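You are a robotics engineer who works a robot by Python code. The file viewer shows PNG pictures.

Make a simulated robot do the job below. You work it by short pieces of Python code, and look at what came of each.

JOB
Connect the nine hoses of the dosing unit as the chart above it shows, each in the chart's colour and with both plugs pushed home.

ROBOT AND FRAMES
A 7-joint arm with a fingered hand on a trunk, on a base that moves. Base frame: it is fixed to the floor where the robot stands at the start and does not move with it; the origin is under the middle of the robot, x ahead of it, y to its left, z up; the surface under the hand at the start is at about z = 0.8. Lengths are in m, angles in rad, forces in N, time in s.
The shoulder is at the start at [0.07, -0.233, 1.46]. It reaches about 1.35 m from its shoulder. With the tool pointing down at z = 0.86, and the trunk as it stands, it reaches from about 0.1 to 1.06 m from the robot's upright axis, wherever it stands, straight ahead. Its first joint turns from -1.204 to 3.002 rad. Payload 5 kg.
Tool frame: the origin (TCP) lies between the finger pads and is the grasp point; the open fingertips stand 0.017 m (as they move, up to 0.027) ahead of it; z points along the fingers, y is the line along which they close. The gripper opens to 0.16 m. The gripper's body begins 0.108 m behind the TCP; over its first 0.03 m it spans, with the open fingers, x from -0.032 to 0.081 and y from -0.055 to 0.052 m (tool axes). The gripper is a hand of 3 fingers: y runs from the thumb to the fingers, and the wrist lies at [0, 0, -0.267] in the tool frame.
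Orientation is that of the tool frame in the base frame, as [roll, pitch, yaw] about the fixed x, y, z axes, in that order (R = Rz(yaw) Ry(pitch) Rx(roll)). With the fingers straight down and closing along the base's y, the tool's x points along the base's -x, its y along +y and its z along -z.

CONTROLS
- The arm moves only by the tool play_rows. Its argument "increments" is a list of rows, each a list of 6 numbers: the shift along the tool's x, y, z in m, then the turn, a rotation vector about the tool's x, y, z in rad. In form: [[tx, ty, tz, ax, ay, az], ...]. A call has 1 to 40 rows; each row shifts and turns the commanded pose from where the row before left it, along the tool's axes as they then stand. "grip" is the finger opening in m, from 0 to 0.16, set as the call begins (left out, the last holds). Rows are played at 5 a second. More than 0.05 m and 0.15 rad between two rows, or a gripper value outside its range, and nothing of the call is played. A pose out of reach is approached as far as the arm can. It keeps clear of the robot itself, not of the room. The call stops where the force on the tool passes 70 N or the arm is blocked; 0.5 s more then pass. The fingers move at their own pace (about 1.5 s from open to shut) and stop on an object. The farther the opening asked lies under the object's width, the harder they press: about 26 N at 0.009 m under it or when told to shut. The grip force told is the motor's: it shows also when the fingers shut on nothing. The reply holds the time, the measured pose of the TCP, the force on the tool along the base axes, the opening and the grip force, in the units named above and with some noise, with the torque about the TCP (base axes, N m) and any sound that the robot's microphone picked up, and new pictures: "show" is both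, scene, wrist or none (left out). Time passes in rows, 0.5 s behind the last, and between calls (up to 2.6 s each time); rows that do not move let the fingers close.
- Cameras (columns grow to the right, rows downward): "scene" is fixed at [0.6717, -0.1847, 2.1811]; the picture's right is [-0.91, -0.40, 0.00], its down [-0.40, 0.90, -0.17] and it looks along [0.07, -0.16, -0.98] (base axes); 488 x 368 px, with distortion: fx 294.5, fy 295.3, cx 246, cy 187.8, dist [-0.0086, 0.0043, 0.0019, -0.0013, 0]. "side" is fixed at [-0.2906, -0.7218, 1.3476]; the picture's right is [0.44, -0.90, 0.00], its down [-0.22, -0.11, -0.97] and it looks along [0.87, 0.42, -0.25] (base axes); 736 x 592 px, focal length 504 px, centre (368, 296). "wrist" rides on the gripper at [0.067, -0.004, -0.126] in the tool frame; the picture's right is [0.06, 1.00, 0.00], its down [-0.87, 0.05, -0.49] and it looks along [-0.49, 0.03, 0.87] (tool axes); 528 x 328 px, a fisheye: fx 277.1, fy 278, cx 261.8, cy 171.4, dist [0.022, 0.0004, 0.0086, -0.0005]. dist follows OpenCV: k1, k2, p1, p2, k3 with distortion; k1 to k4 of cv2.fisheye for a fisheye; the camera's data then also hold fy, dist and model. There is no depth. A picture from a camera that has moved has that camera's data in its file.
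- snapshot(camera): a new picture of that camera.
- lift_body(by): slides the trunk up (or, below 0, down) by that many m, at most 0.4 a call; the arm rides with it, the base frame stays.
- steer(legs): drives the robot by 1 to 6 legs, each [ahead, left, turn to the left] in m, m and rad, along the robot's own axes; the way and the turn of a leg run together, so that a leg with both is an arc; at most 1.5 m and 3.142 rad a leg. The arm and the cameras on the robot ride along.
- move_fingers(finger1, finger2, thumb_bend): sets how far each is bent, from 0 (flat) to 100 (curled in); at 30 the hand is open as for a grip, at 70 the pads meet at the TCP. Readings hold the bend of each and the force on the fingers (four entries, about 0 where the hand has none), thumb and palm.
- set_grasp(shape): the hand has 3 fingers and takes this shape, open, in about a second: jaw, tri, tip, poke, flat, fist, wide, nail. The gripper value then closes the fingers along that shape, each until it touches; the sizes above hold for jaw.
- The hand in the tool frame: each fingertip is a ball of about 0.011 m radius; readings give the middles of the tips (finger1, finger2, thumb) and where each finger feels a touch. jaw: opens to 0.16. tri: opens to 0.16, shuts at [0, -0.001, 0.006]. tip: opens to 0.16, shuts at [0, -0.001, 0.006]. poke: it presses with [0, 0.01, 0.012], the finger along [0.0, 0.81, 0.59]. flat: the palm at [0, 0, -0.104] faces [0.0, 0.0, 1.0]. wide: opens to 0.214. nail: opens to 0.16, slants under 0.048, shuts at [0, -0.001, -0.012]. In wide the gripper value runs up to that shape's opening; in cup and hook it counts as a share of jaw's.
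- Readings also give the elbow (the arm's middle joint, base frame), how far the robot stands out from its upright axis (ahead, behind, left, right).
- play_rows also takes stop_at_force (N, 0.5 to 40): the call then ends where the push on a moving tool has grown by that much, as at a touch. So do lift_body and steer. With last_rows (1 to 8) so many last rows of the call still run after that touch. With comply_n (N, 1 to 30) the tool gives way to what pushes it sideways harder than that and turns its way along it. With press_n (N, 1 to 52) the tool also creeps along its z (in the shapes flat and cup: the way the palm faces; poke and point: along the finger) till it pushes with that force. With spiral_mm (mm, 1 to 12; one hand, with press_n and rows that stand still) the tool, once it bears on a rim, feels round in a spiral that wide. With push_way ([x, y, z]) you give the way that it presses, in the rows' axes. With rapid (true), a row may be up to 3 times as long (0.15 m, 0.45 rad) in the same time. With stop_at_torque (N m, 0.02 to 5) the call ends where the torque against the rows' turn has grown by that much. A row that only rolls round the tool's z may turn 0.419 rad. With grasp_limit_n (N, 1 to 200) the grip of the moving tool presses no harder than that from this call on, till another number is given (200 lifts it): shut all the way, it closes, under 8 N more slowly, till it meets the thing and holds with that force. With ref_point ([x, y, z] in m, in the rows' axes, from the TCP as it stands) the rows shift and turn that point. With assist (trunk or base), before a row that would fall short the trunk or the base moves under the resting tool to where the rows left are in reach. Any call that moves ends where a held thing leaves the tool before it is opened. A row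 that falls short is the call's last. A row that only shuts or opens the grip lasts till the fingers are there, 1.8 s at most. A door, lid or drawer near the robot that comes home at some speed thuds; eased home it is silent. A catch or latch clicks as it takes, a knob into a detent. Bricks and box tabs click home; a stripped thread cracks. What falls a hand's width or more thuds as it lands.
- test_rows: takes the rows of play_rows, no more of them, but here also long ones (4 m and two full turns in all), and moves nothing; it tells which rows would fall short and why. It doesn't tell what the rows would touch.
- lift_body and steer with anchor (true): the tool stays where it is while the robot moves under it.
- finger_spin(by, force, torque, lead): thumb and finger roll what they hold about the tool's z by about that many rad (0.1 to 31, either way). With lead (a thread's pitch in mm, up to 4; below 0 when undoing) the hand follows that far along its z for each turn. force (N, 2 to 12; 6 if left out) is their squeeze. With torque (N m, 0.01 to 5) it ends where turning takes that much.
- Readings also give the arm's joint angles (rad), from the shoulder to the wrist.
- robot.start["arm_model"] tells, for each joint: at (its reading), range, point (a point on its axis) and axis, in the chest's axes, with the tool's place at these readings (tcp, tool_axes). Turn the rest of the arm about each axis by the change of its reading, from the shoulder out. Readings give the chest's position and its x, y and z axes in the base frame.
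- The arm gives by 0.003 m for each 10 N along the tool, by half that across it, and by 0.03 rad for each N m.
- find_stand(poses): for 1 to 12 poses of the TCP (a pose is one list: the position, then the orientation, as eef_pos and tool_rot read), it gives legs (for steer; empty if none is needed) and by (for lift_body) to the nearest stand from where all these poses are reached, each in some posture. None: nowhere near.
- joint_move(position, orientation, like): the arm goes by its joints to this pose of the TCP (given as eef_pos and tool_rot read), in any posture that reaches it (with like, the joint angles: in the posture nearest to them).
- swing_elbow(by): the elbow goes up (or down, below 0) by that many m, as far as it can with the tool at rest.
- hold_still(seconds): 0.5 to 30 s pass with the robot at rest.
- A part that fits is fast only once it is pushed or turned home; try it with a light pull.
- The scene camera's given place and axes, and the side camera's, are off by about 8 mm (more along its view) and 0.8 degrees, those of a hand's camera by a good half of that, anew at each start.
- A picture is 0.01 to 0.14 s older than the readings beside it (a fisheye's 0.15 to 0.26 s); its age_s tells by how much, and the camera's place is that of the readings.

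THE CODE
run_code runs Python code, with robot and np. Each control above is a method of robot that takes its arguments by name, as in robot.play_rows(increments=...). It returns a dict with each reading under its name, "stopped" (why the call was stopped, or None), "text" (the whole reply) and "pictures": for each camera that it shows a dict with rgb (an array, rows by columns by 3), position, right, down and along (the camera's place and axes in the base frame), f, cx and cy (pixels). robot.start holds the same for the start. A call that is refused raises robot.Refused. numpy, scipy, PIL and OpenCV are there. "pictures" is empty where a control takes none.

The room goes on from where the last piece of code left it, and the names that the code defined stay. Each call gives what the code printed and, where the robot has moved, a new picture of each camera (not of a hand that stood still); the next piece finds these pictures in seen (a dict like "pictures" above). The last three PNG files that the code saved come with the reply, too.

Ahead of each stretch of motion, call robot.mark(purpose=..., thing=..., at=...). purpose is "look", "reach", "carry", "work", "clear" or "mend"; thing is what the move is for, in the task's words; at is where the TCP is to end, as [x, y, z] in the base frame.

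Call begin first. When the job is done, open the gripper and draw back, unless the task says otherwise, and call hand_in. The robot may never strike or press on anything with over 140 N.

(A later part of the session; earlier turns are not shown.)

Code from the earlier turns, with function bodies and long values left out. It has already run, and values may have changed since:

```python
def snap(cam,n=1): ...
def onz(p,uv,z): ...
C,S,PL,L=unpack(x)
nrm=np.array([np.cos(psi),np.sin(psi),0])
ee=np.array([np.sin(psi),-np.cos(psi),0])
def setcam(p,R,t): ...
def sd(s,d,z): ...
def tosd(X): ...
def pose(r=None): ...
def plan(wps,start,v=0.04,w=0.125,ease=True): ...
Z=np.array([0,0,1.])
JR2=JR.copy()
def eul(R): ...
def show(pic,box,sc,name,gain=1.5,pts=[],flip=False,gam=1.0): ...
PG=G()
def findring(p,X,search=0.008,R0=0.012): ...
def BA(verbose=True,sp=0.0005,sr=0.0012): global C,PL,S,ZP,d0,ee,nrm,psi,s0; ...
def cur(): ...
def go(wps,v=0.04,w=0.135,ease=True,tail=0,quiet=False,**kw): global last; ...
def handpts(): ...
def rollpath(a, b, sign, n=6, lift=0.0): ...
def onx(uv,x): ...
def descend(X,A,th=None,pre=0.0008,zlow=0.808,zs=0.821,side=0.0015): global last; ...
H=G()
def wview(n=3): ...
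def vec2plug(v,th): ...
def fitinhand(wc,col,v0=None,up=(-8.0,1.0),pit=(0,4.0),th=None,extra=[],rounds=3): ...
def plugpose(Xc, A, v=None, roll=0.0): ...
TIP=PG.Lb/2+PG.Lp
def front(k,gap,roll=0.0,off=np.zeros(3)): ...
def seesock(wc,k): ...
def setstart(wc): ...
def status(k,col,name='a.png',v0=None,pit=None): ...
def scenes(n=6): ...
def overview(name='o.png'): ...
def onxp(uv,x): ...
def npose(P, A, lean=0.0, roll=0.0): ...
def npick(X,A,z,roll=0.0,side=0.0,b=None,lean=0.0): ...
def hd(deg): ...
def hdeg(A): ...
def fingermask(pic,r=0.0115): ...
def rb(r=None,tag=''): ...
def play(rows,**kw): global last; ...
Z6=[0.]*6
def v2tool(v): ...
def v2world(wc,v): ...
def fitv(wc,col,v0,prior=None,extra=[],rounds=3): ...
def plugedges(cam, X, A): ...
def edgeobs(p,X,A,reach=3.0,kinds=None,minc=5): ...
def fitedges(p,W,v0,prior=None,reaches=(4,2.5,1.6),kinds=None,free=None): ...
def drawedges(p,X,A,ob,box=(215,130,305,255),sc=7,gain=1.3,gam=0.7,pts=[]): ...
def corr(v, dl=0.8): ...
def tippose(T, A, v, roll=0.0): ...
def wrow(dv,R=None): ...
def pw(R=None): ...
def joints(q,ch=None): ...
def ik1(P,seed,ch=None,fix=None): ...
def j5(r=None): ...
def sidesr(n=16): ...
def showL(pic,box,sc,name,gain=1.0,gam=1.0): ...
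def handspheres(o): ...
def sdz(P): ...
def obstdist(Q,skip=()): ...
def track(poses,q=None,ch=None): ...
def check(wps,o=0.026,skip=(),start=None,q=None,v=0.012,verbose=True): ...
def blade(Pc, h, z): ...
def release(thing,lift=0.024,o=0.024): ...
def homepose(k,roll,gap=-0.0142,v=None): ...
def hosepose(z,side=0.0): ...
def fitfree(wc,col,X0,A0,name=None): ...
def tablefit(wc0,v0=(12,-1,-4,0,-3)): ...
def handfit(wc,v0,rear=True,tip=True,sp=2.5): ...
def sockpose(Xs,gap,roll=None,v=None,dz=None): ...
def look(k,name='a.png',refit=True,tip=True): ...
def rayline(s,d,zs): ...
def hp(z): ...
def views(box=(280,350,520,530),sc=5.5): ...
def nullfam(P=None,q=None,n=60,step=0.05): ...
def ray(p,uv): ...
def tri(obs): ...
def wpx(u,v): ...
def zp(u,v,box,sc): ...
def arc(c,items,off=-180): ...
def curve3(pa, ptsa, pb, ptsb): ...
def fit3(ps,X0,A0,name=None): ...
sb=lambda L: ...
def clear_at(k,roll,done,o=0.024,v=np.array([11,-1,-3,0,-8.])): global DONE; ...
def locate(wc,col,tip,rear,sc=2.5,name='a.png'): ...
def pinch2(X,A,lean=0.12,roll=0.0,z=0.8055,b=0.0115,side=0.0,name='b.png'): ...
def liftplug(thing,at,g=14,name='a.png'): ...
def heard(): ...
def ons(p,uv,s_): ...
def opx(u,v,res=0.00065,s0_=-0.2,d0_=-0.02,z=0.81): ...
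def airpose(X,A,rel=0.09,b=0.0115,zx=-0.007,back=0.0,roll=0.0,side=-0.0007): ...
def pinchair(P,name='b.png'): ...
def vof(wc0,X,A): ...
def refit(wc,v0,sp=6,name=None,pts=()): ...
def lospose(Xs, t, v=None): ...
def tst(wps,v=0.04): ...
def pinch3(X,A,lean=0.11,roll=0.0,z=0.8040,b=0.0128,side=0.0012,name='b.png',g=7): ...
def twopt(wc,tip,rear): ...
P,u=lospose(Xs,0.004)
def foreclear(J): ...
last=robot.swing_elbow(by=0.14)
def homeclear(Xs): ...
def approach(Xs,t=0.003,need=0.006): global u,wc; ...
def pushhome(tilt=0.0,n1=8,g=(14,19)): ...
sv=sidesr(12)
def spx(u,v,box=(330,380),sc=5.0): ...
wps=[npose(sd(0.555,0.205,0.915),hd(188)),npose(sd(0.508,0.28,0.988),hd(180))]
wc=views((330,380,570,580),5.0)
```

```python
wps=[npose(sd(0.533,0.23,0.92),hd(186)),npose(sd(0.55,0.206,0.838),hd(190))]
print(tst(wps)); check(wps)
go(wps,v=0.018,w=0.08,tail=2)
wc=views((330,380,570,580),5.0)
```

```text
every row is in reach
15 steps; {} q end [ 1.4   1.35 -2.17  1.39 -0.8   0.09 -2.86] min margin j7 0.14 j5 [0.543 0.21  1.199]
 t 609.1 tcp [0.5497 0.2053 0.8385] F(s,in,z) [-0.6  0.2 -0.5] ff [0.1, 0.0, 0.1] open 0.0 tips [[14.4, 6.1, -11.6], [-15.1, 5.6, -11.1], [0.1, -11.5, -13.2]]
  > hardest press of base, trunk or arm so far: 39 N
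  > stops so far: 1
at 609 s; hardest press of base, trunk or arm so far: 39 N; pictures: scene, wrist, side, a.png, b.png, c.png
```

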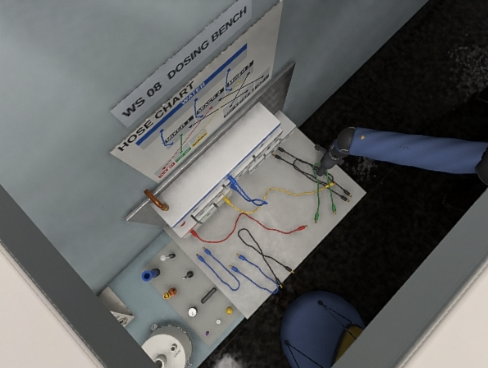

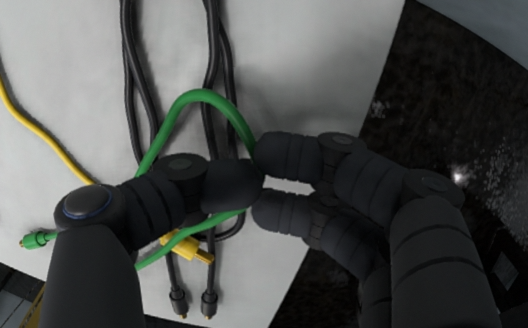

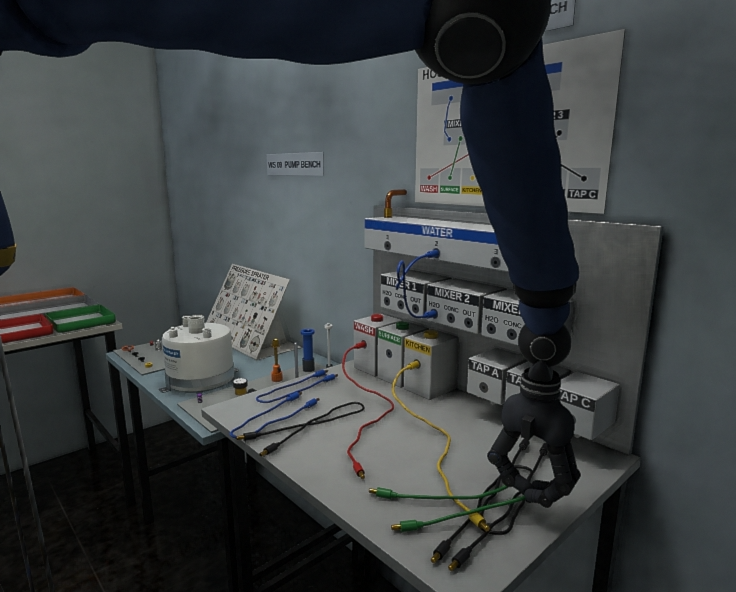

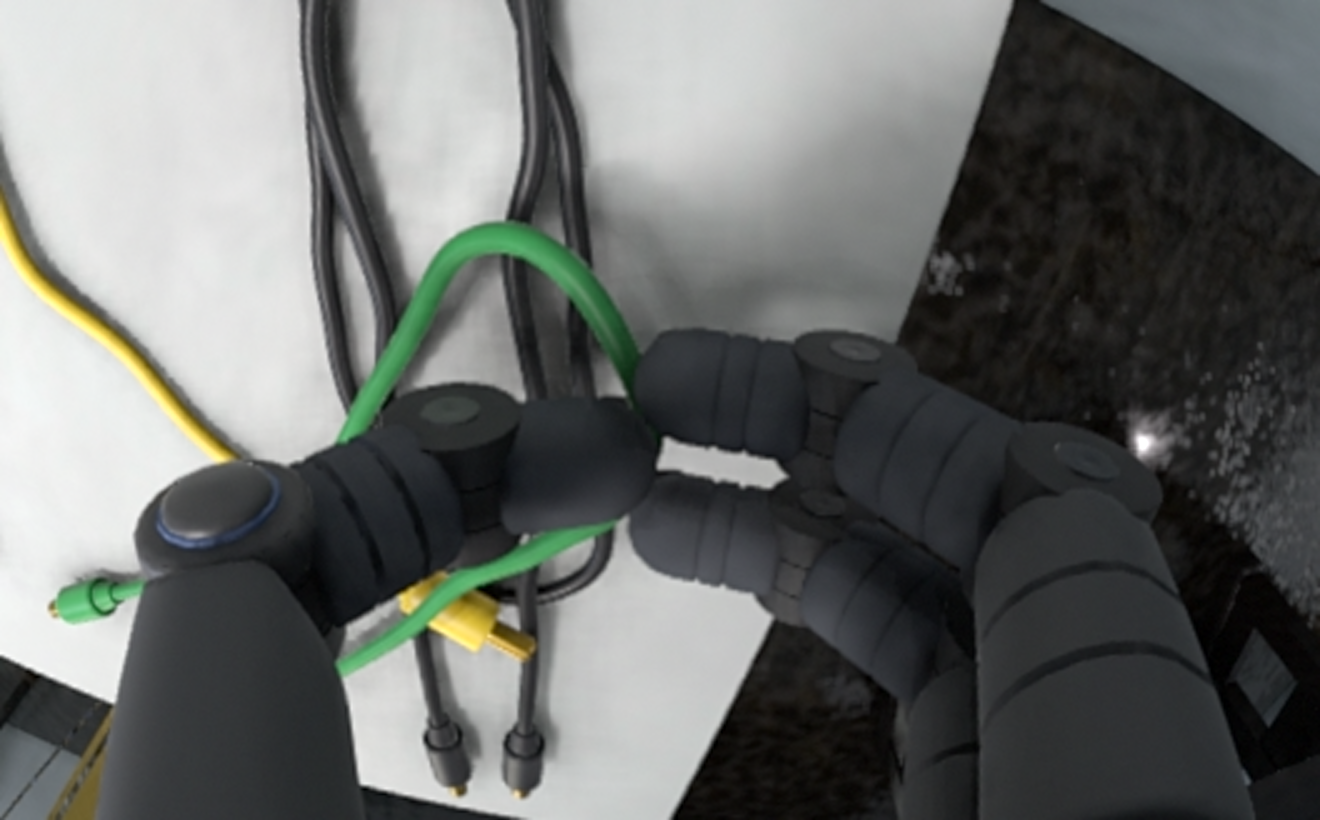

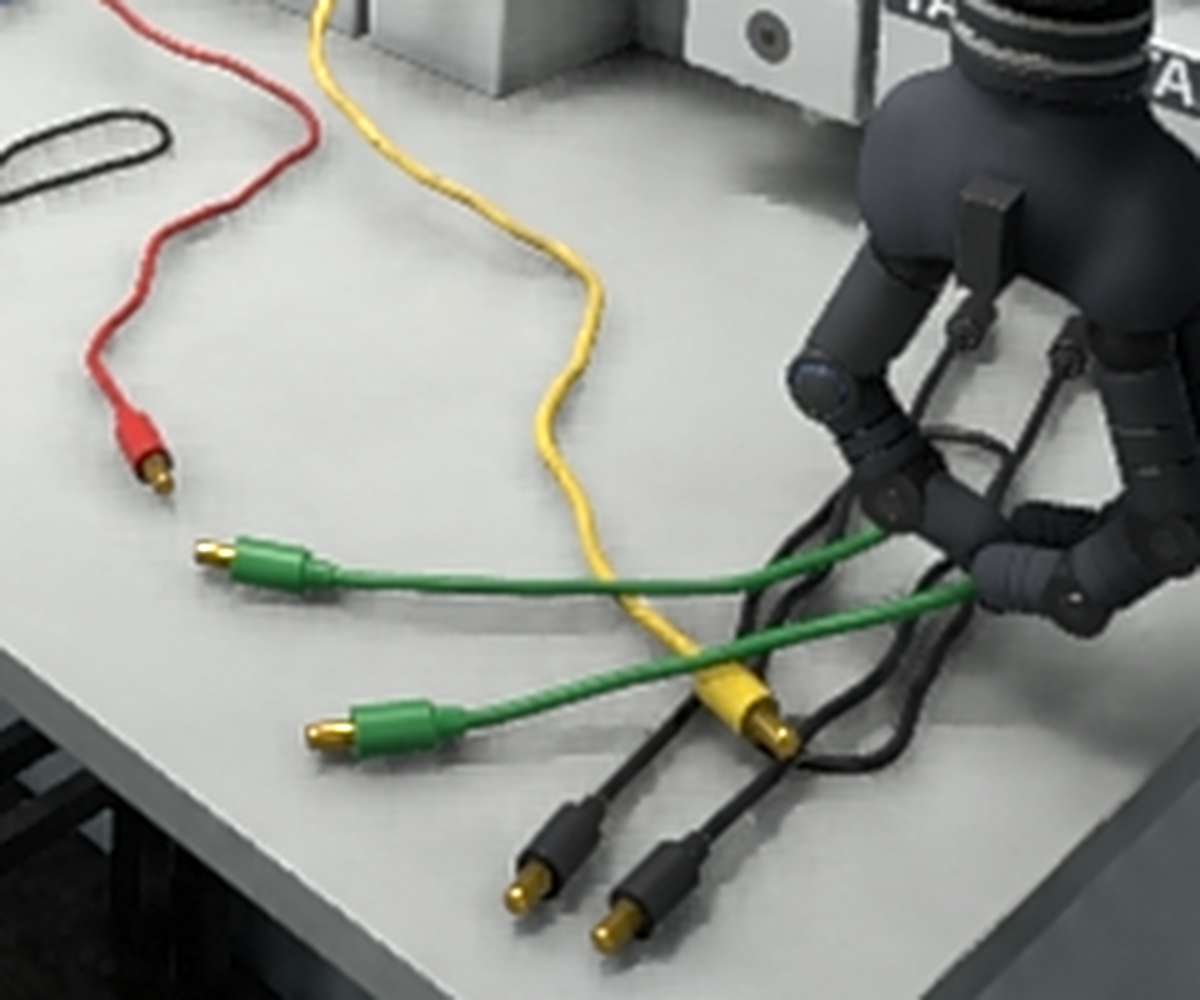

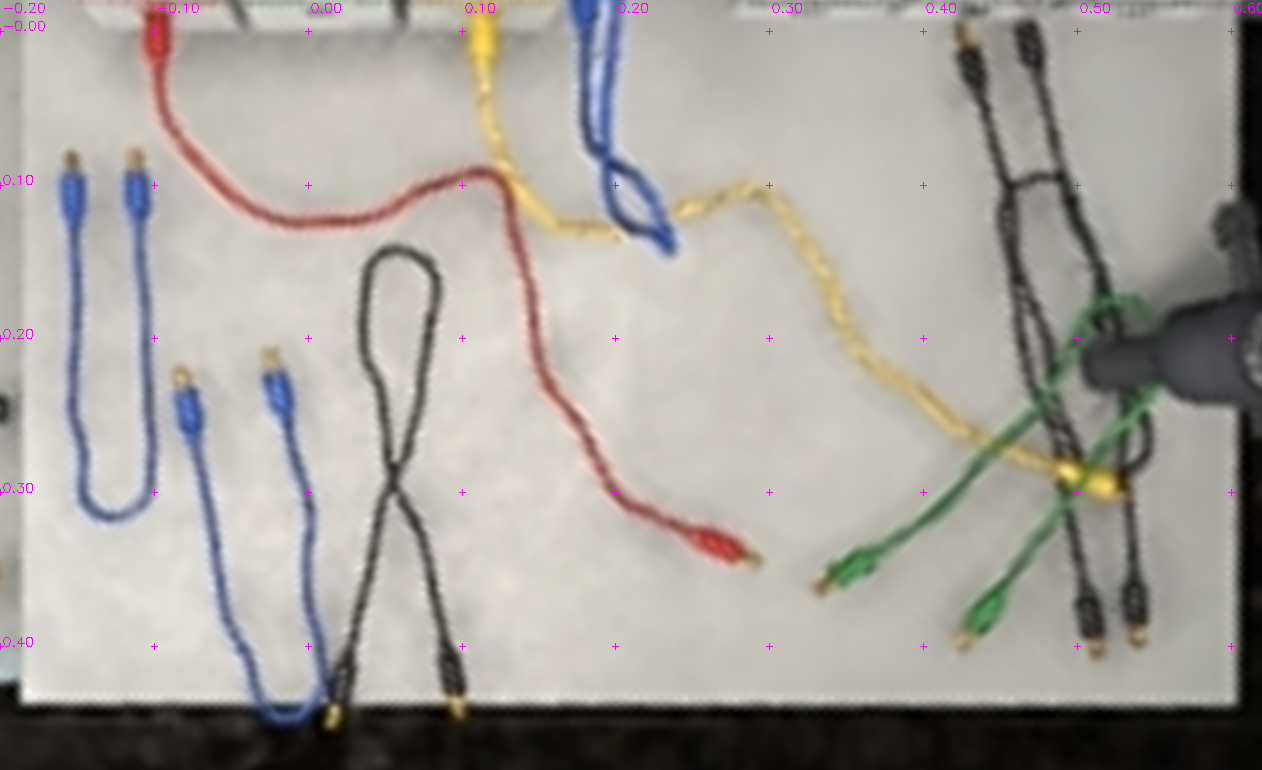

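```python
p,R=pose()
robot.mark(purpose='clear',thing='green hose',at=[float(v) for v in p+Z*0.03])
play([Z6,Z6,wrow(Z*0.004),wrow(Z*0.012)],grip=0.024)
XR=sd(0.268,0.333,ZP); AR=hd(-112)
end=npick(XR,AR,0.84,b=0.0128,lean=0.11)
wps=[npose(sd(0.50,0.235,0.885),hd(130)),npose(sd(0.43,0.27,0.895),hd(60)),npose(sd(0.36,0.30,0.89),hd(-10)),npose(sd(0.29,0.322,0.87),hd(-70),lean=0.05),end]
print(tst(wps)); check(wps)
robot.mark(purpose='reach',thing='red hose plug',at=[float(v) for v in end[0]])
go(wps,v=0.04,w=0.145,tail=3)
wc=views((280,380,520,560),5.0)
```

```text
t 611.1 tcp [0.549  0.2056 0.8537] F(s,in,z) [-0.6 -0.6 -0.4] ff [0.1, 0.1, 0.0] open 0.0241 tips [[14.6, 23.2, -12.2], [-14.6, 21.6, -12.5], [0.1, -24.0, -12.2]]
  > hardest press of base, trunk or arm so far: 39 N
  > stops so far: 1
every row is in reach
53 steps; {} q end [ 1.18  1.17 -1.86  1.86 -1.09 -0.34  2.98] min margin j7 0.02 j5 [0.236 0.287 1.194]
 t 619.8 tcp [0.2564 0.3267 0.8407] F(s,in,z) [-0.   0.3 -0.3] ff [0.0, 0.0, 0.1] open 0.0241 tips [[14.6, 23.2, -12.2], [-14.6, 21.6, -12.5], [0.1, -24.0, -12.2]]
  > hardest press of base, trunk or arm so far: 39 N
  > stops so far: 1
at 620 s; hardest press of base, trunk or arm so far: 39 N; pictures: scene, wrist, side, a.png, b.png, c.png
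```

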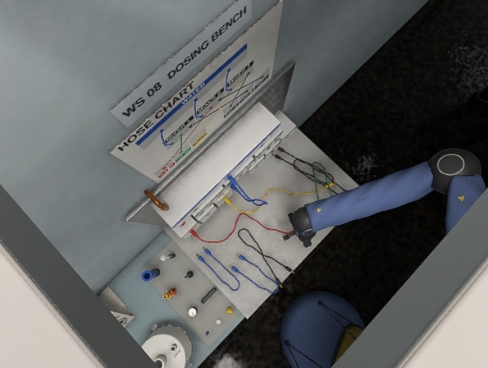

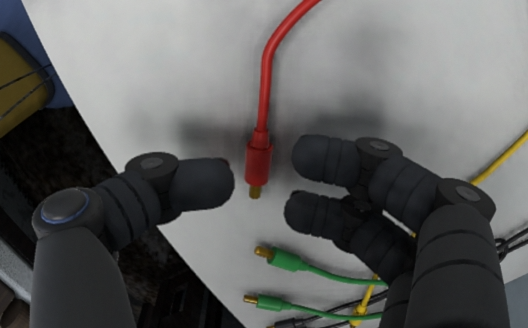

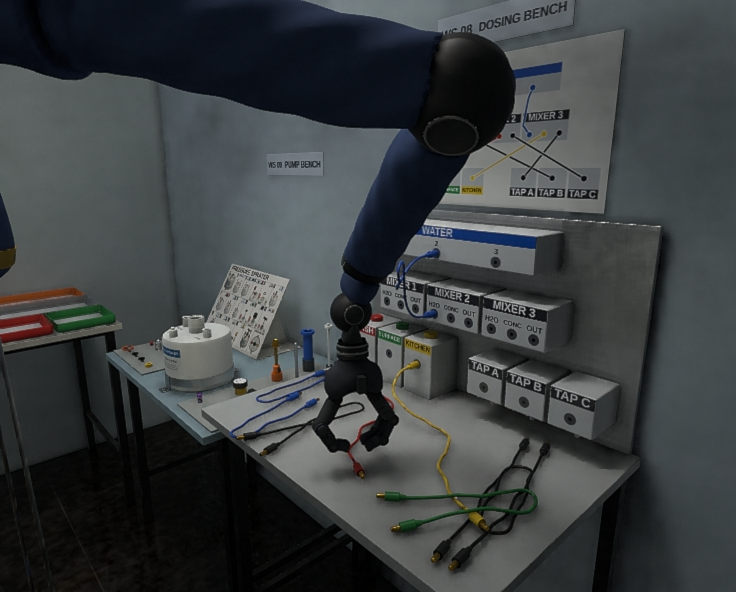

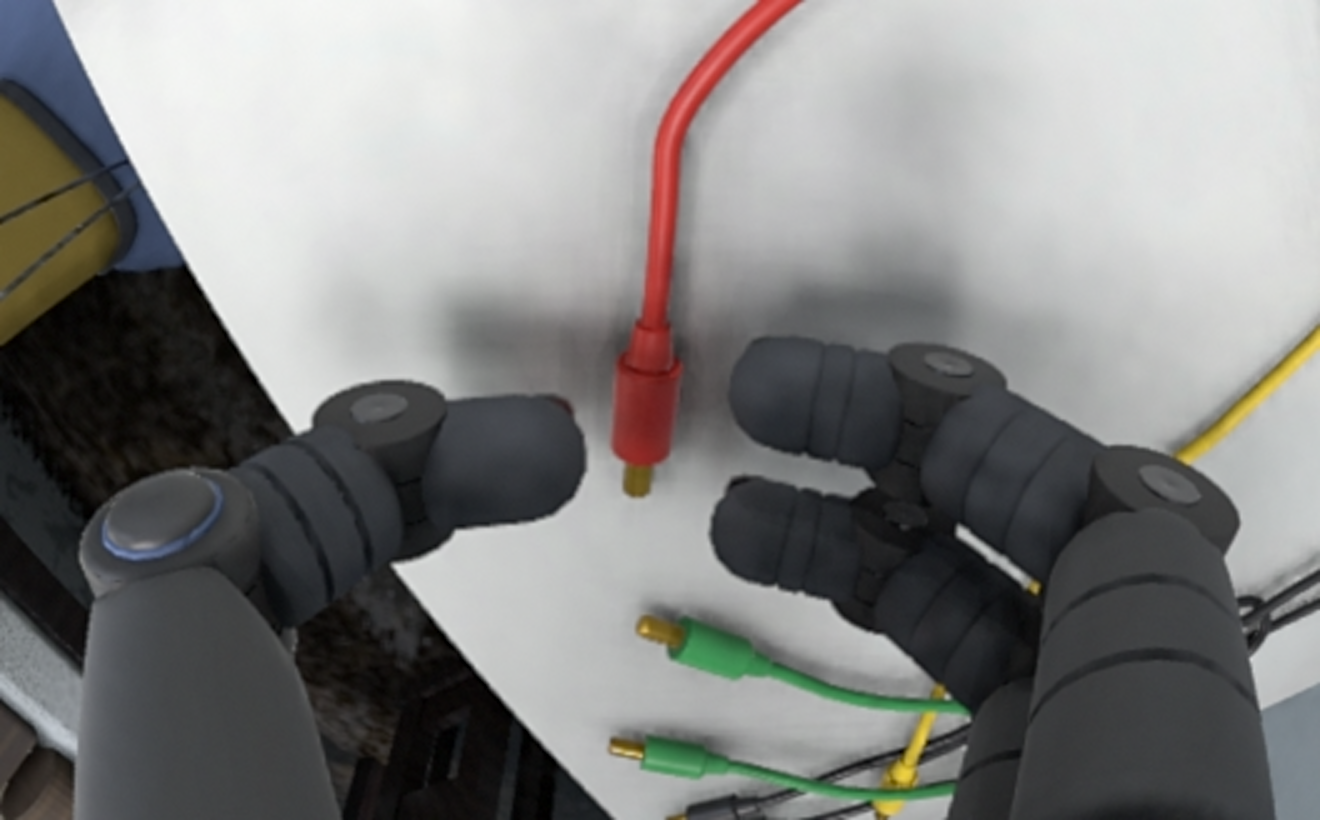

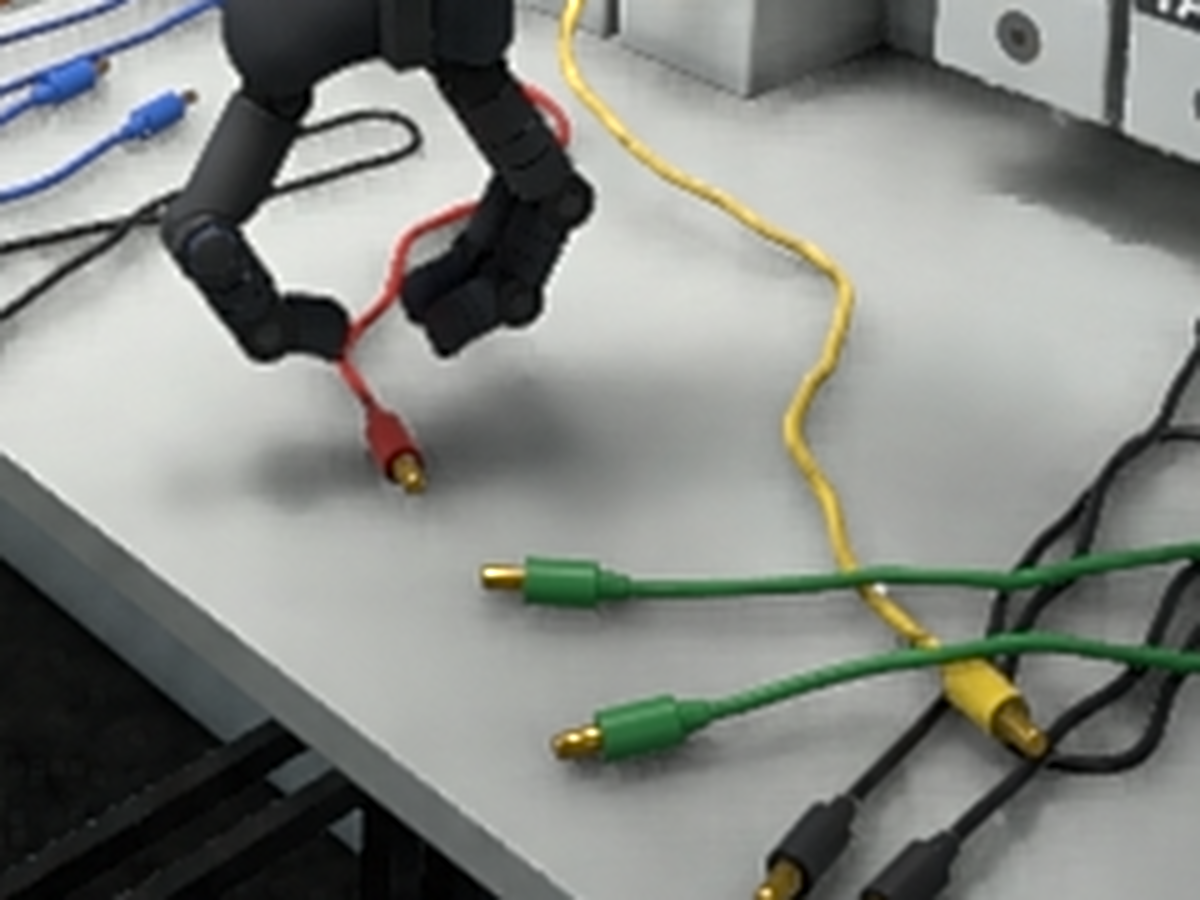

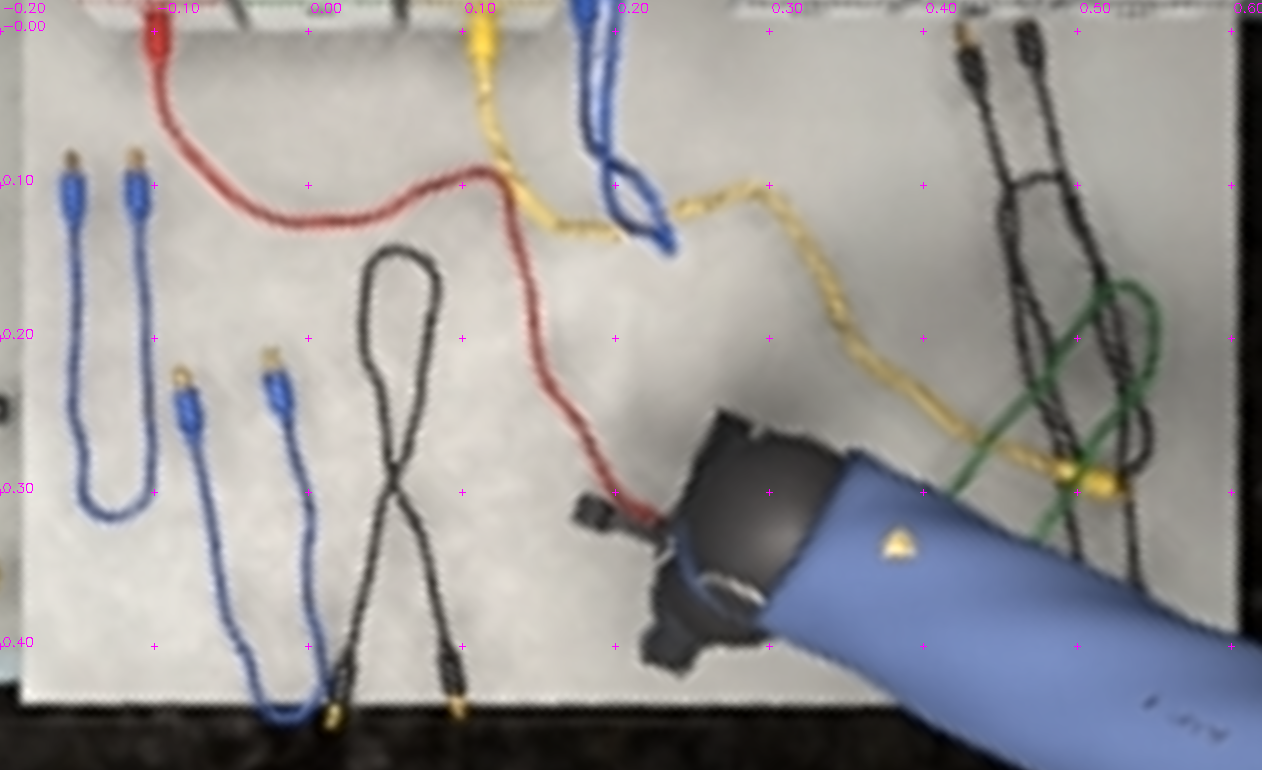

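```python
X,A=locate(wc,'R',(636,496),(654,324))
print(last['joint angles'],last['elbow'],H.v,H.roll,H.dz)
```

```text
fit [0.2684 0.3336 0.8085] -114.4 pitch 1.5 vs area fit [0.4 0.1 0. ] -0.7 res 0.15 66 in tool [-12.3  -0.3  33.3]
[1.187, 1.173, -1.869, 1.868, -1.084, -0.344, 2.979] [0.2475, -0.5458, 1.4371] [13.2  0.2 -2.2 -1.5 -5. ] -0.03 0.0
at 620 s; hardest press of base, trunk or arm so far: 39 N; pictures: a.png
```

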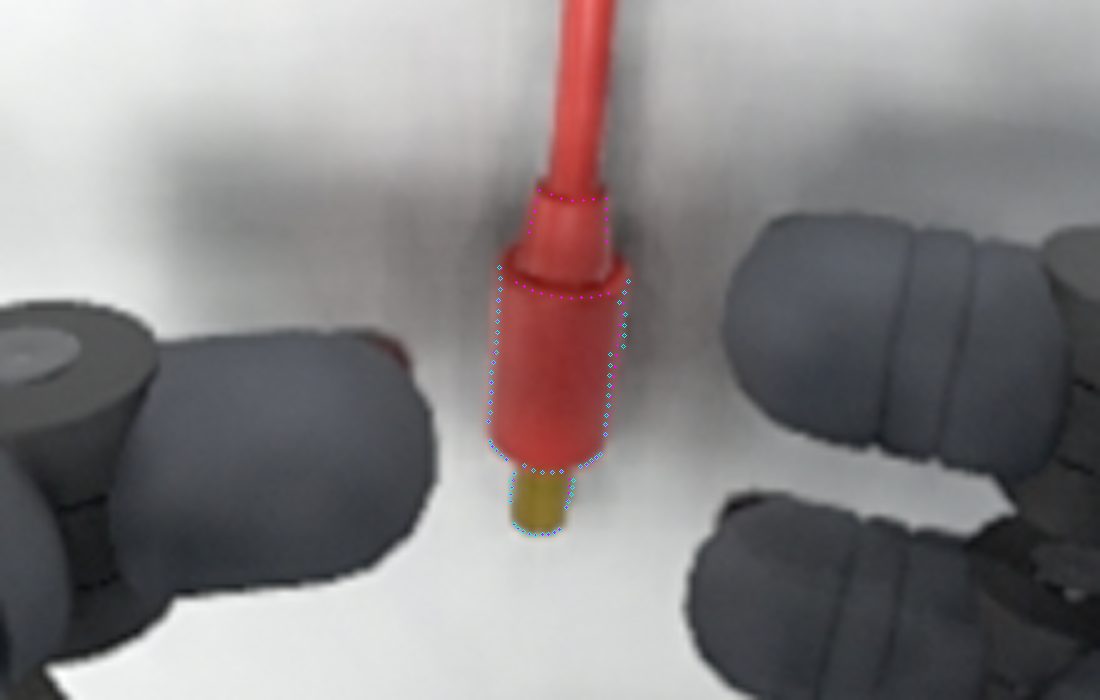

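```python
setstart(wc)
P=npick(X,A,0.8042,side=0.0012,b=0.0126,lean=0.11); print(tst([P],0.012))
H.v=np.array([12.6,0,-3,0,-5.]); 
for ro in (0.2,0.26,0.32):
    H.roll=ro
    wps=[P,npose(sd(0.265,0.32,0.87),hd(-100),lean=0.2),npose(sd(0.28,0.25,0.96),hd(-50),lean=0.35,roll=ro/2),npose(sd(0.25,0.14,1.015),hd(-10),lean=0.3,roll=ro),sockpose(S['M2C']-Z*0.004,0.03),sockpose(S['M2C'],0.0),sockpose(S['M2C'],-0.0142)]
    q=check(wps,o=0.016); J=track(plan(wps,cur(),0.012,0.1,False))[-1][1]; print(ro,'fore',foreclear(J),'elbow z',J[3][2])
```

```text
every row is in reach
40 steps; {'mixers': (-1, 'frontf', 39), 'water': (4, 'palm-150', 39), 'M2H': (6, 'frontf', 39), 'W2': (19, 'palm-135', 39), 'table': (4, 'rearf', 2)} q end [ 1.51  1.09 -1.84  1.43 -1.03  0.09  0.74] min margin j7 0.01 j5 [0.274 0.068 1.374]
0.2 fore 0.0820923459505273 elbow z 1.5094206483864347
40 steps; {'mixers': (-1, 'frontf', 39), 'water': (4, 'palm-150', 39), 'M2H': (8, 'frontf', 39), 'table': (4, 'rearf', 2)} q end [ 1.5   1.11 -1.84  1.43 -0.99  0.14  0.73] min margin j7 0.01 j5 [0.291 0.071 1.37 ]
0.26 fore 0.07950132238688104 elbow z 1.5079852765190602
40 steps; {'mixers': (-1, 'frontf', 39), 'water': (4, 'palm-150', 39), 'M2H': (11, 'frontf', 39), 'table': (4, 'rearf', 2)} q end [ 1.5   1.13 -1.85  1.43 -0.94  0.19  0.72] min margin j7 0.01 j5 [0.308 0.074 1.364]
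0.32 fore 0.0761819550118279 elbow z 1.5063384177487458
at 620 s; hardest press of base, trunk or arm so far: 39 N; pictures: scene, wrist, side
```

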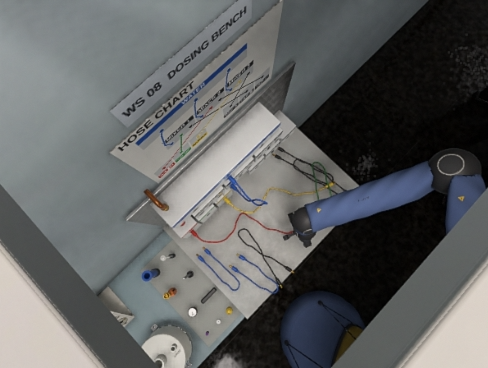

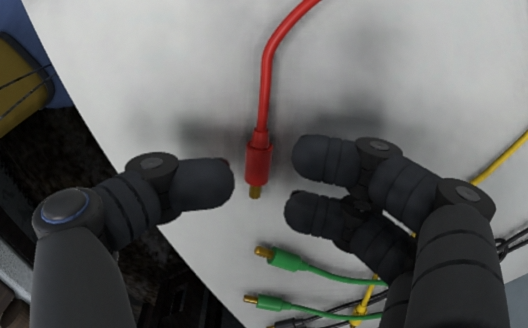

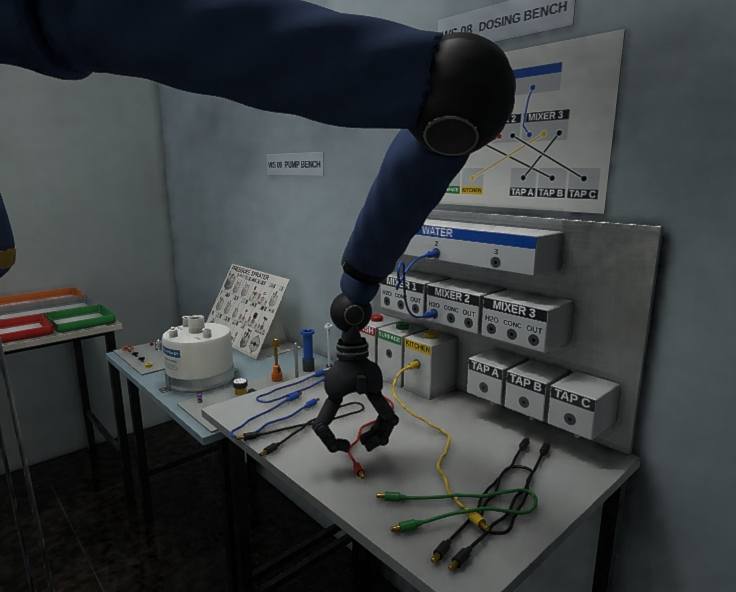

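```python
setstart(wc)
robot.mark(purpose='reach',thing='red hose plug',at=[float(v) for v in P[0]])
wc0=pinch3(X,A,lean=0.11,roll=0.0,z=0.8042,b=0.0126)
```

```text
t 621.8 tcp [0.26   0.3257 0.8049] F(s,in,z) [ 0.4  1.1 -0.5] ff [0.1, 0.0, 0.0] open 0.0241 tips [[14.6, 23.2, -12.2], [-14.6, 21.6, -12.5], [0.1, -24.0, -12.2]]
  > hardest press of base, trunk or arm so far: 39 N
  > stops so far: 1
 t 623.6 tcp [0.26   0.3259 0.8052] F(s,in,z) [0.1 0.1 0.4] ff [2.1, 4.3, 6.9] open 0.0052 tips [[14.1, 9.8, -12.3], [-15.4, 13.4, -10.2], [-0.3, -16.7, -13.5]]
  > touch: [[0.0094, 0.0034, -0.002], [-0.0105, 0.007, -0.0019], [-0.0031, -0.0095, -0.0025]]
  > hardest press of base, trunk or arm so far: 39 N
  > stops so far: 1
on bench v [13.1  0.1 -1.9  0.2 -5.5] world pitch 0.7 res 0.2 37
at 624 s; hardest press of base, trunk or arm so far: 39 N; pictures: scene, wrist, side, b.png
```

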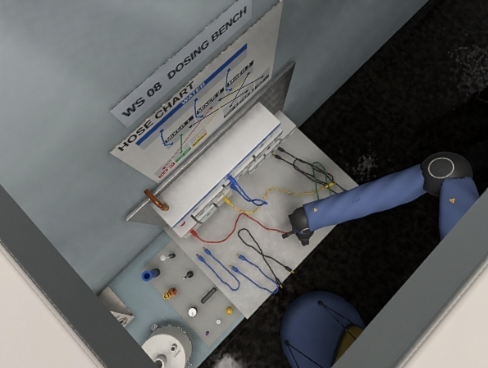

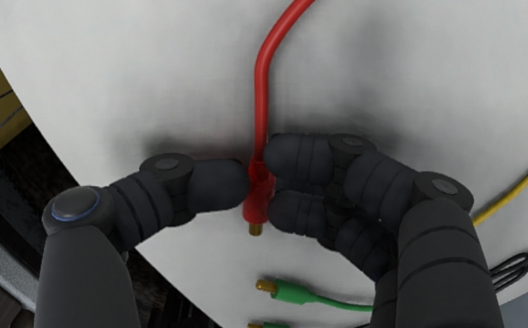

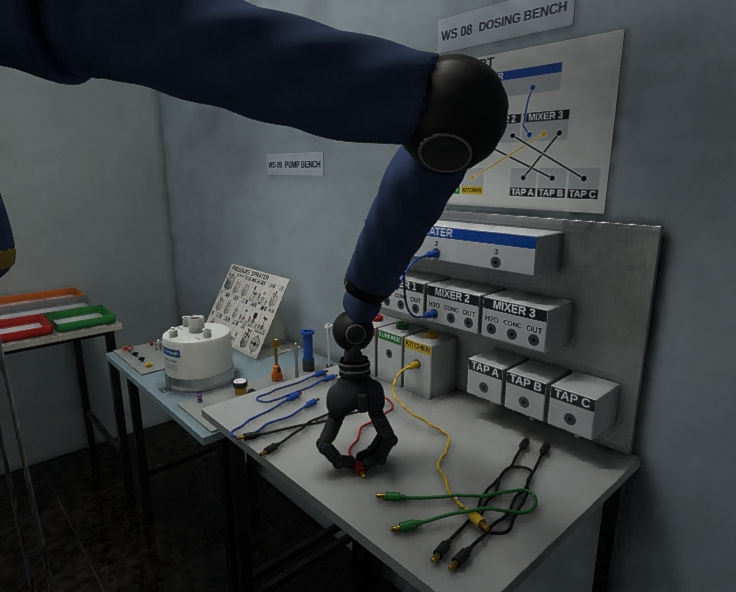

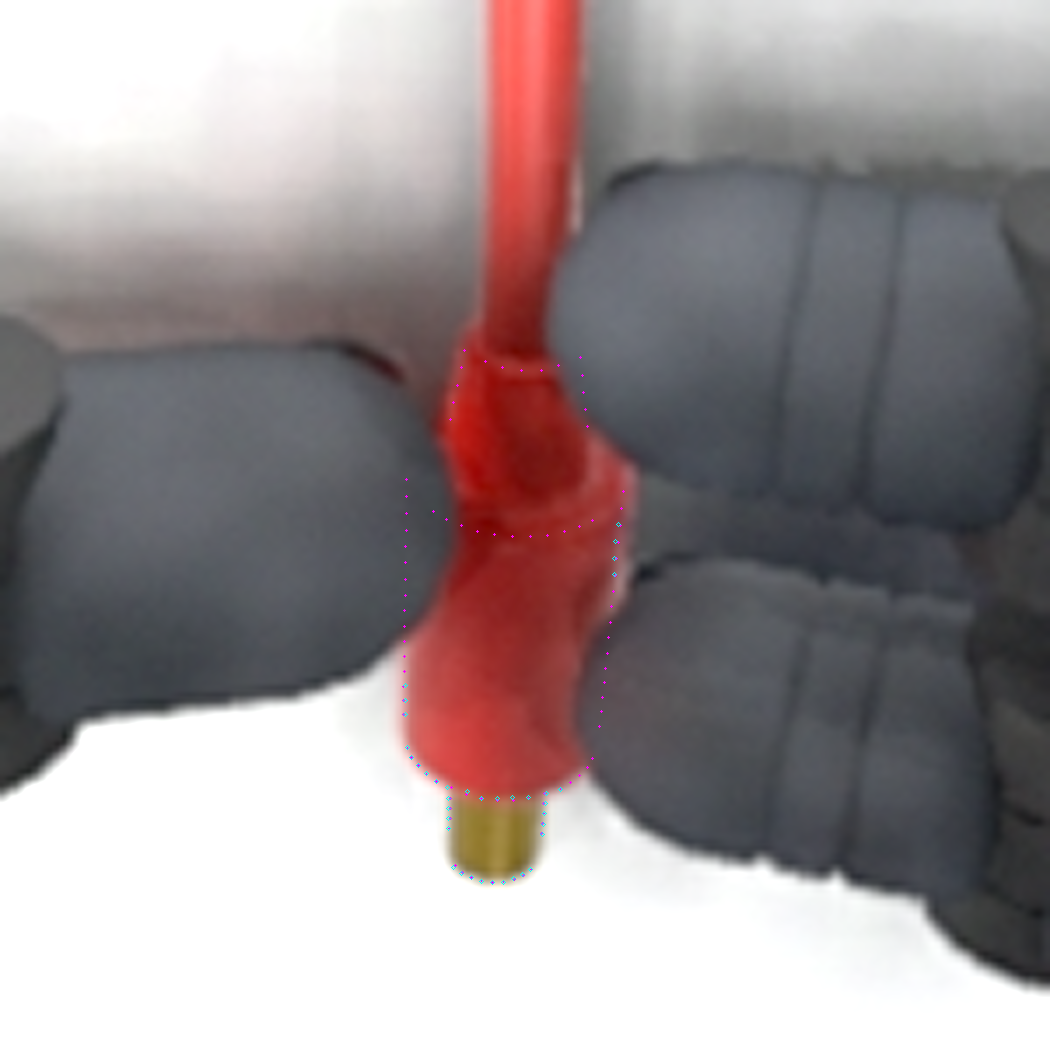

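```python
scv=setcam(snap('scene',8),*C['scene']); show(scv,(215,165,285,220),16,'a.png',1.3)
```

```text
at 624 s; hardest press of base, trunk or arm so far: 39 N; pictures: a.png
```

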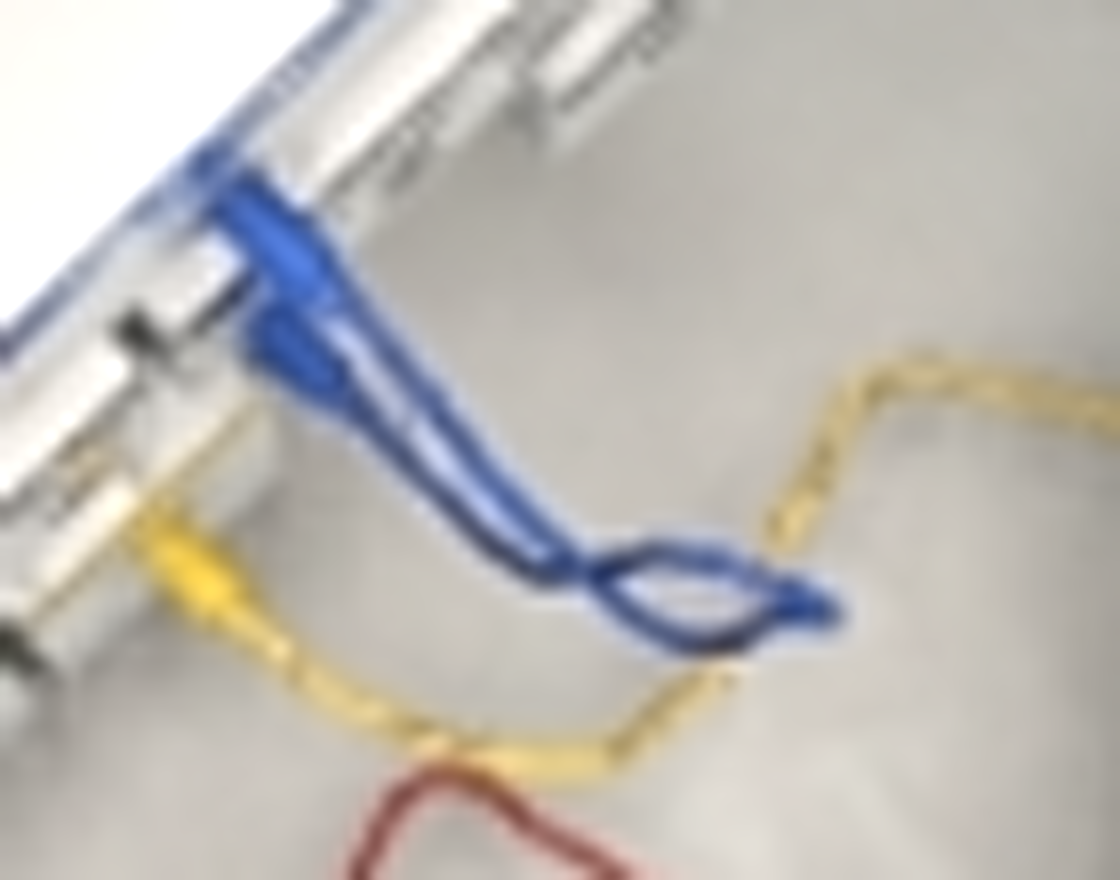

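```python
H.roll=0.26; H.dz=0.0
k='M2C'
end=sockpose(S[k]-Z*0.003,0.018)
p,R=pose()
wps=[(p+Z*0.03,R),npose(sd(0.275,0.31,0.885),hd(-95),lean=0.22),npose(sd(0.295,0.235,0.96),hd(-48),lean=0.35,roll=0.13),npose(sd(0.275,0.125,1.01),hd(-12),lean=0.28,roll=0.24),sockpose(S[k]+ee*0.025-Z*0.004,0.027),end]
print(tst(wps,0.03)); check(wps,o=0.016)
robot.mark(purpose='carry',thing='red hose plug',at=[float(v) for v in sockpose(S[k],-0.0142)[0]])
go(wps,v=0.025,w=0.11,tail=3,grip=0.0,grasp_limit_n=11)
wc=wview(); f_=findring(wc,S[k],search=0.005); print(f_ and (((tosd(f_[0])-tosd(S[k]))*1000).round(1),f_[1:])); Xs=f_[0] if f_ else S[k]
v=refit(wc,H.v,name='a.png',pts=[Xs]); print(homeclear(Xs))
```

```text
every row is in reach
35 steps; {'M2H': (10, 'frontf', 34), 'table': (16, 'rearf', 0)} q end [ 1.49  1.16 -1.82  1.53 -0.99  0.1   0.76] min margin j7 -0.00 j5 [0.295 0.102 1.368]
 t 629.3 tcp [0.2083 0.0588 1.019 ] F(s,in,z) [-0.5  0.1 -0.5] ff [4.0, 6.2, 11.0] open 0.0044 tips [[14.1, 9.8, -12.3], [-15.4, 13.4, -10.2], [0.3, -15.9, -12.5]]
  > touch: [[0.0095, 0.0038, -0.002], [-0.0136, 0.0068, -0.0011], [-0.0039, -0.0082, -0.0017]]
  > hardest press of base, trunk or arm so far: 39 N
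  > stops so far: 1
(array([-0.1, -0. ,  0.6]), (np.float64(12.098089738797714), 64, np.float64(0.04605169013427712)))
refit [13.1  0.5 -0.9 -0.5 -6.1] score 44.2 {0: (8, -0.15), 1: (6, -0.06), 2: (5, -0.02), 4: (10, -0.09), 5: (9, 0.04)}
0.08145285911830213
at 629 s; hardest press of base, trunk or arm so far: 39 N; pictures: scene, wrist, side, a.png
```

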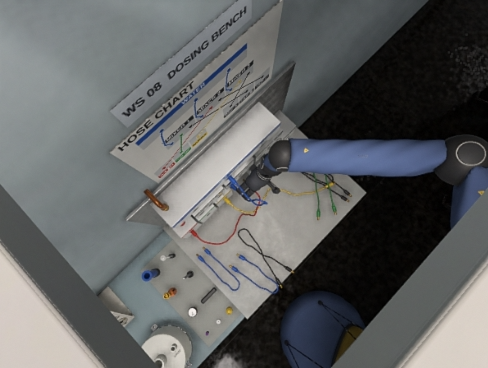

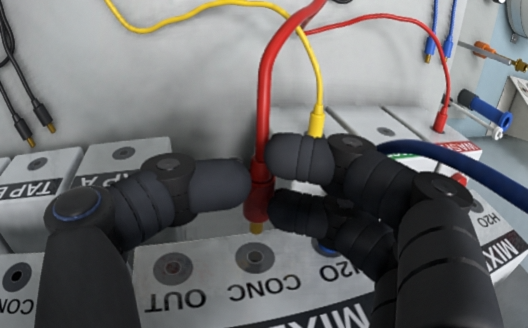

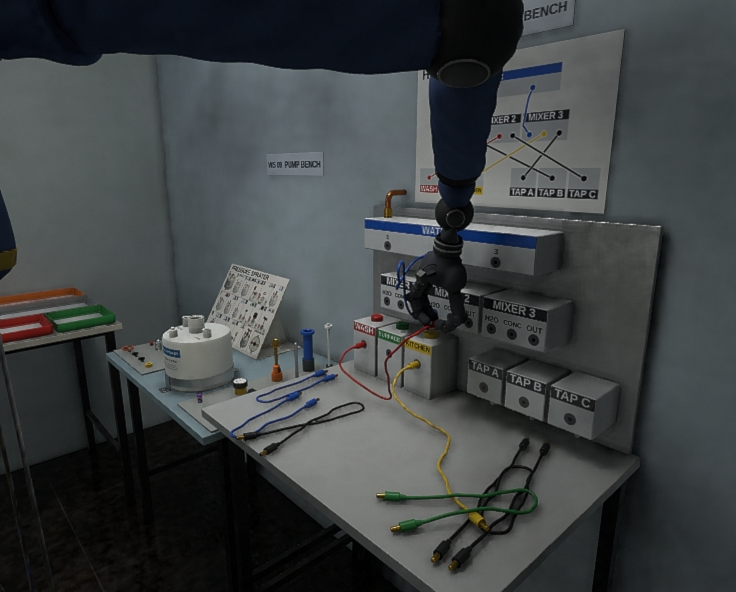

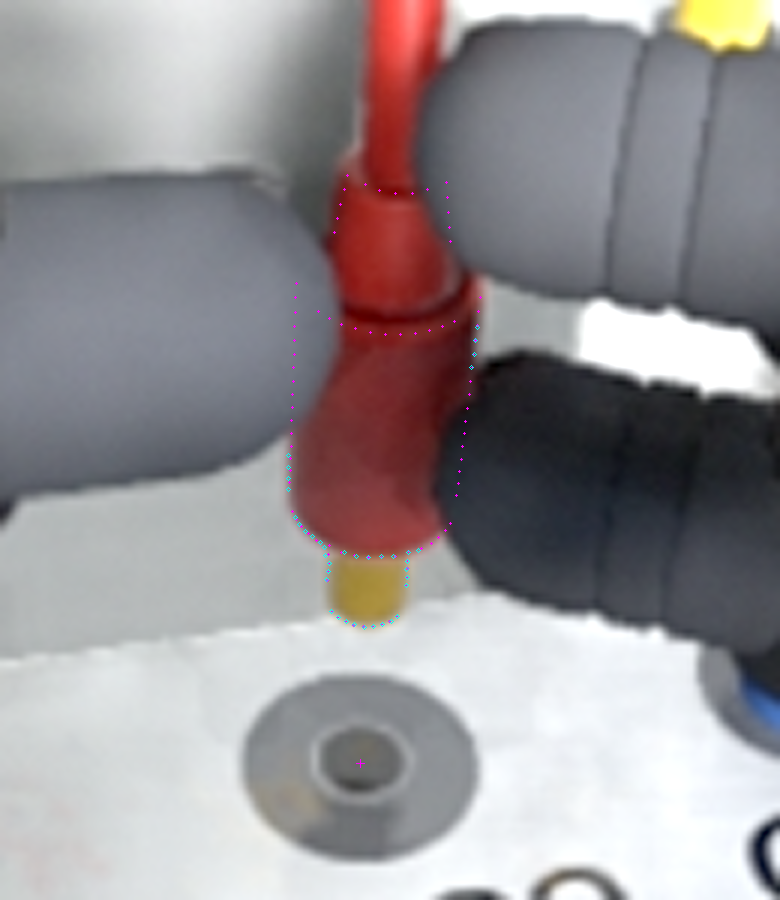

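```python
H.v=v
approach(Xs)
```

```text
forearm clearance at home 83 mm
 t 630.6 tcp [0.2097 0.0418 1.0273] F(s,in,z) [-0.1  0.2 -0.2] ff [4.0, 6.2, 11.0] open 0.0044 tips [[14.1, 9.8, -12.3], [-15.4, 13.4, -10.2], [0.3, -15.9, -12.5]]
  > touch: [[0.0092, 0.0021, -0.0022], [-0.0119, 0.0075, -0.0011], [-0.0041, -0.008, -0.0024]]
  > hardest press of base, trunk or arm so far: 39 N
  > stops so far: 1
tip-ring [-1.   2.2  1.8] dir [0.1 0.1] home clear 0.083
at 631 s; hardest press of base, trunk or arm so far: 39 N; pictures: scene, wrist, side, a.png
```

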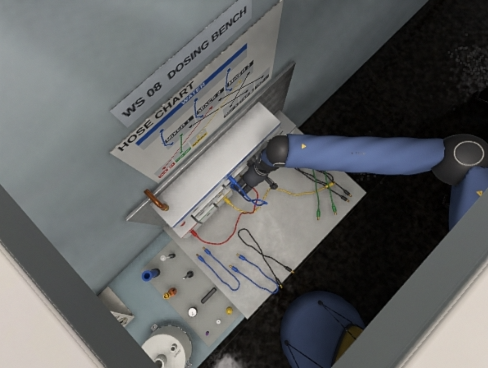

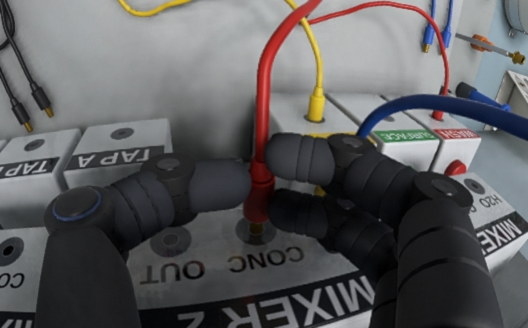

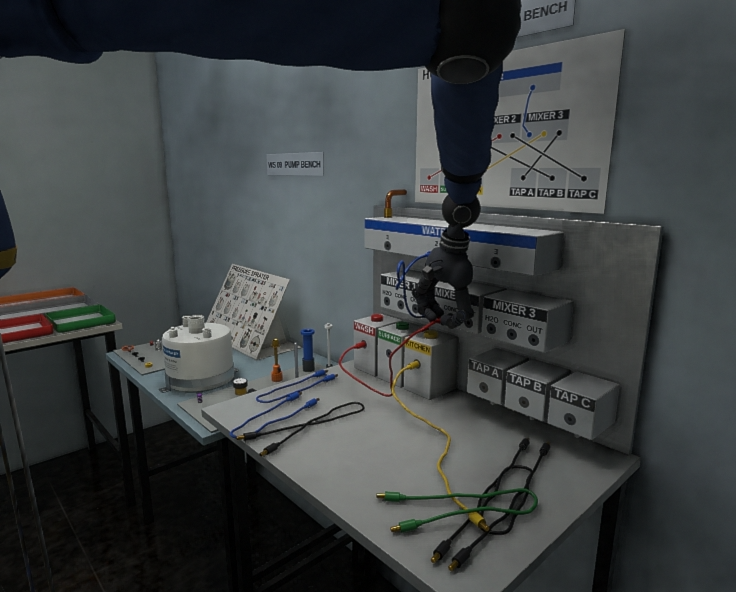

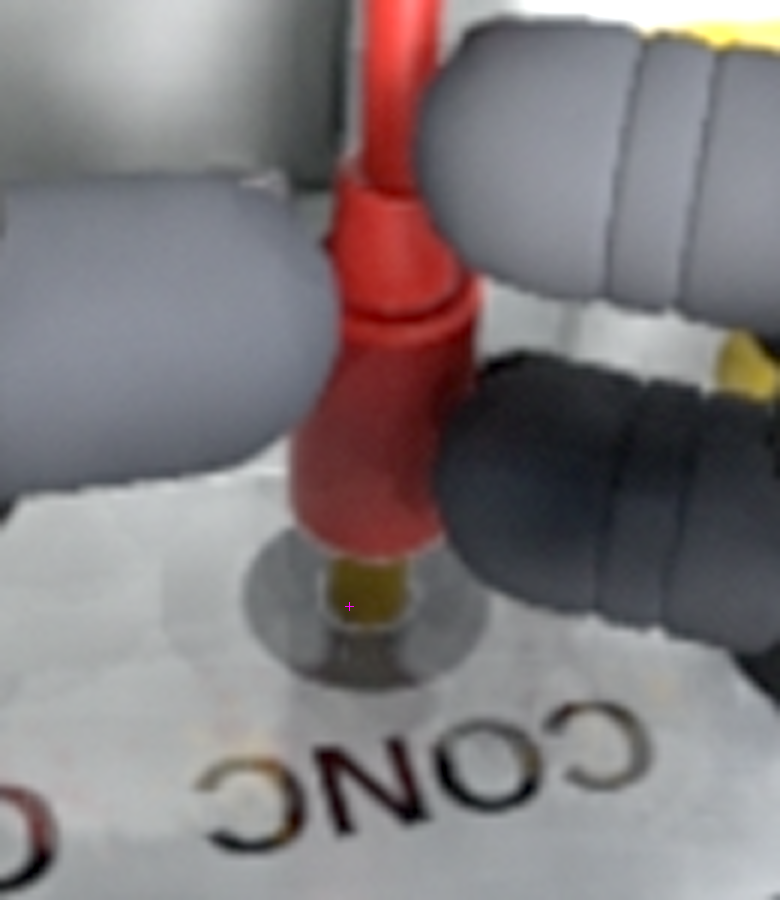

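```python
corr=u*0.003; corr=corr-nrm*(corr@nrm)*0.6; print(np.round([corr@ee,corr@nrm,corr[2]],4))
robot.mark(purpose='work',thing='red hose plug into MIXER 2 CONC',at=[float(x) for x in sockpose(Xs,-0.0142)[0]])
play([wrow(corr)]+[Z6]*6,press_n=4,push_way=pw())
wc=wview(); show(wc,(195,130,325,280),6,'a.png',1.6,gam=0.7)
```

```text
[-0.0006  0.0009 -0.0019]
 t 632.4 tcp [0.2095 0.0375 1.0247] F(s,in,z) [-0.6 -2.   0.5] ff [4.2, 7.5, 10.9] open 0.0043 tips [[15.1, 10.2, -12.3], [-15.4, 13.4, -10.2], [0.3, -15.9, -12.5]]
  > touch: [[0.0086, 0.0028, -0.0023], [-0.0158, 0.0075, -0.0006], [-0.0045, -0.0078, -0.0024]]
  > hardest press of base, trunk or arm so far: 39 N
  > stops so far: 1
at 632 s; hardest press of base, trunk or arm so far: 39 N; pictures: scene, wrist, side, a.png
```

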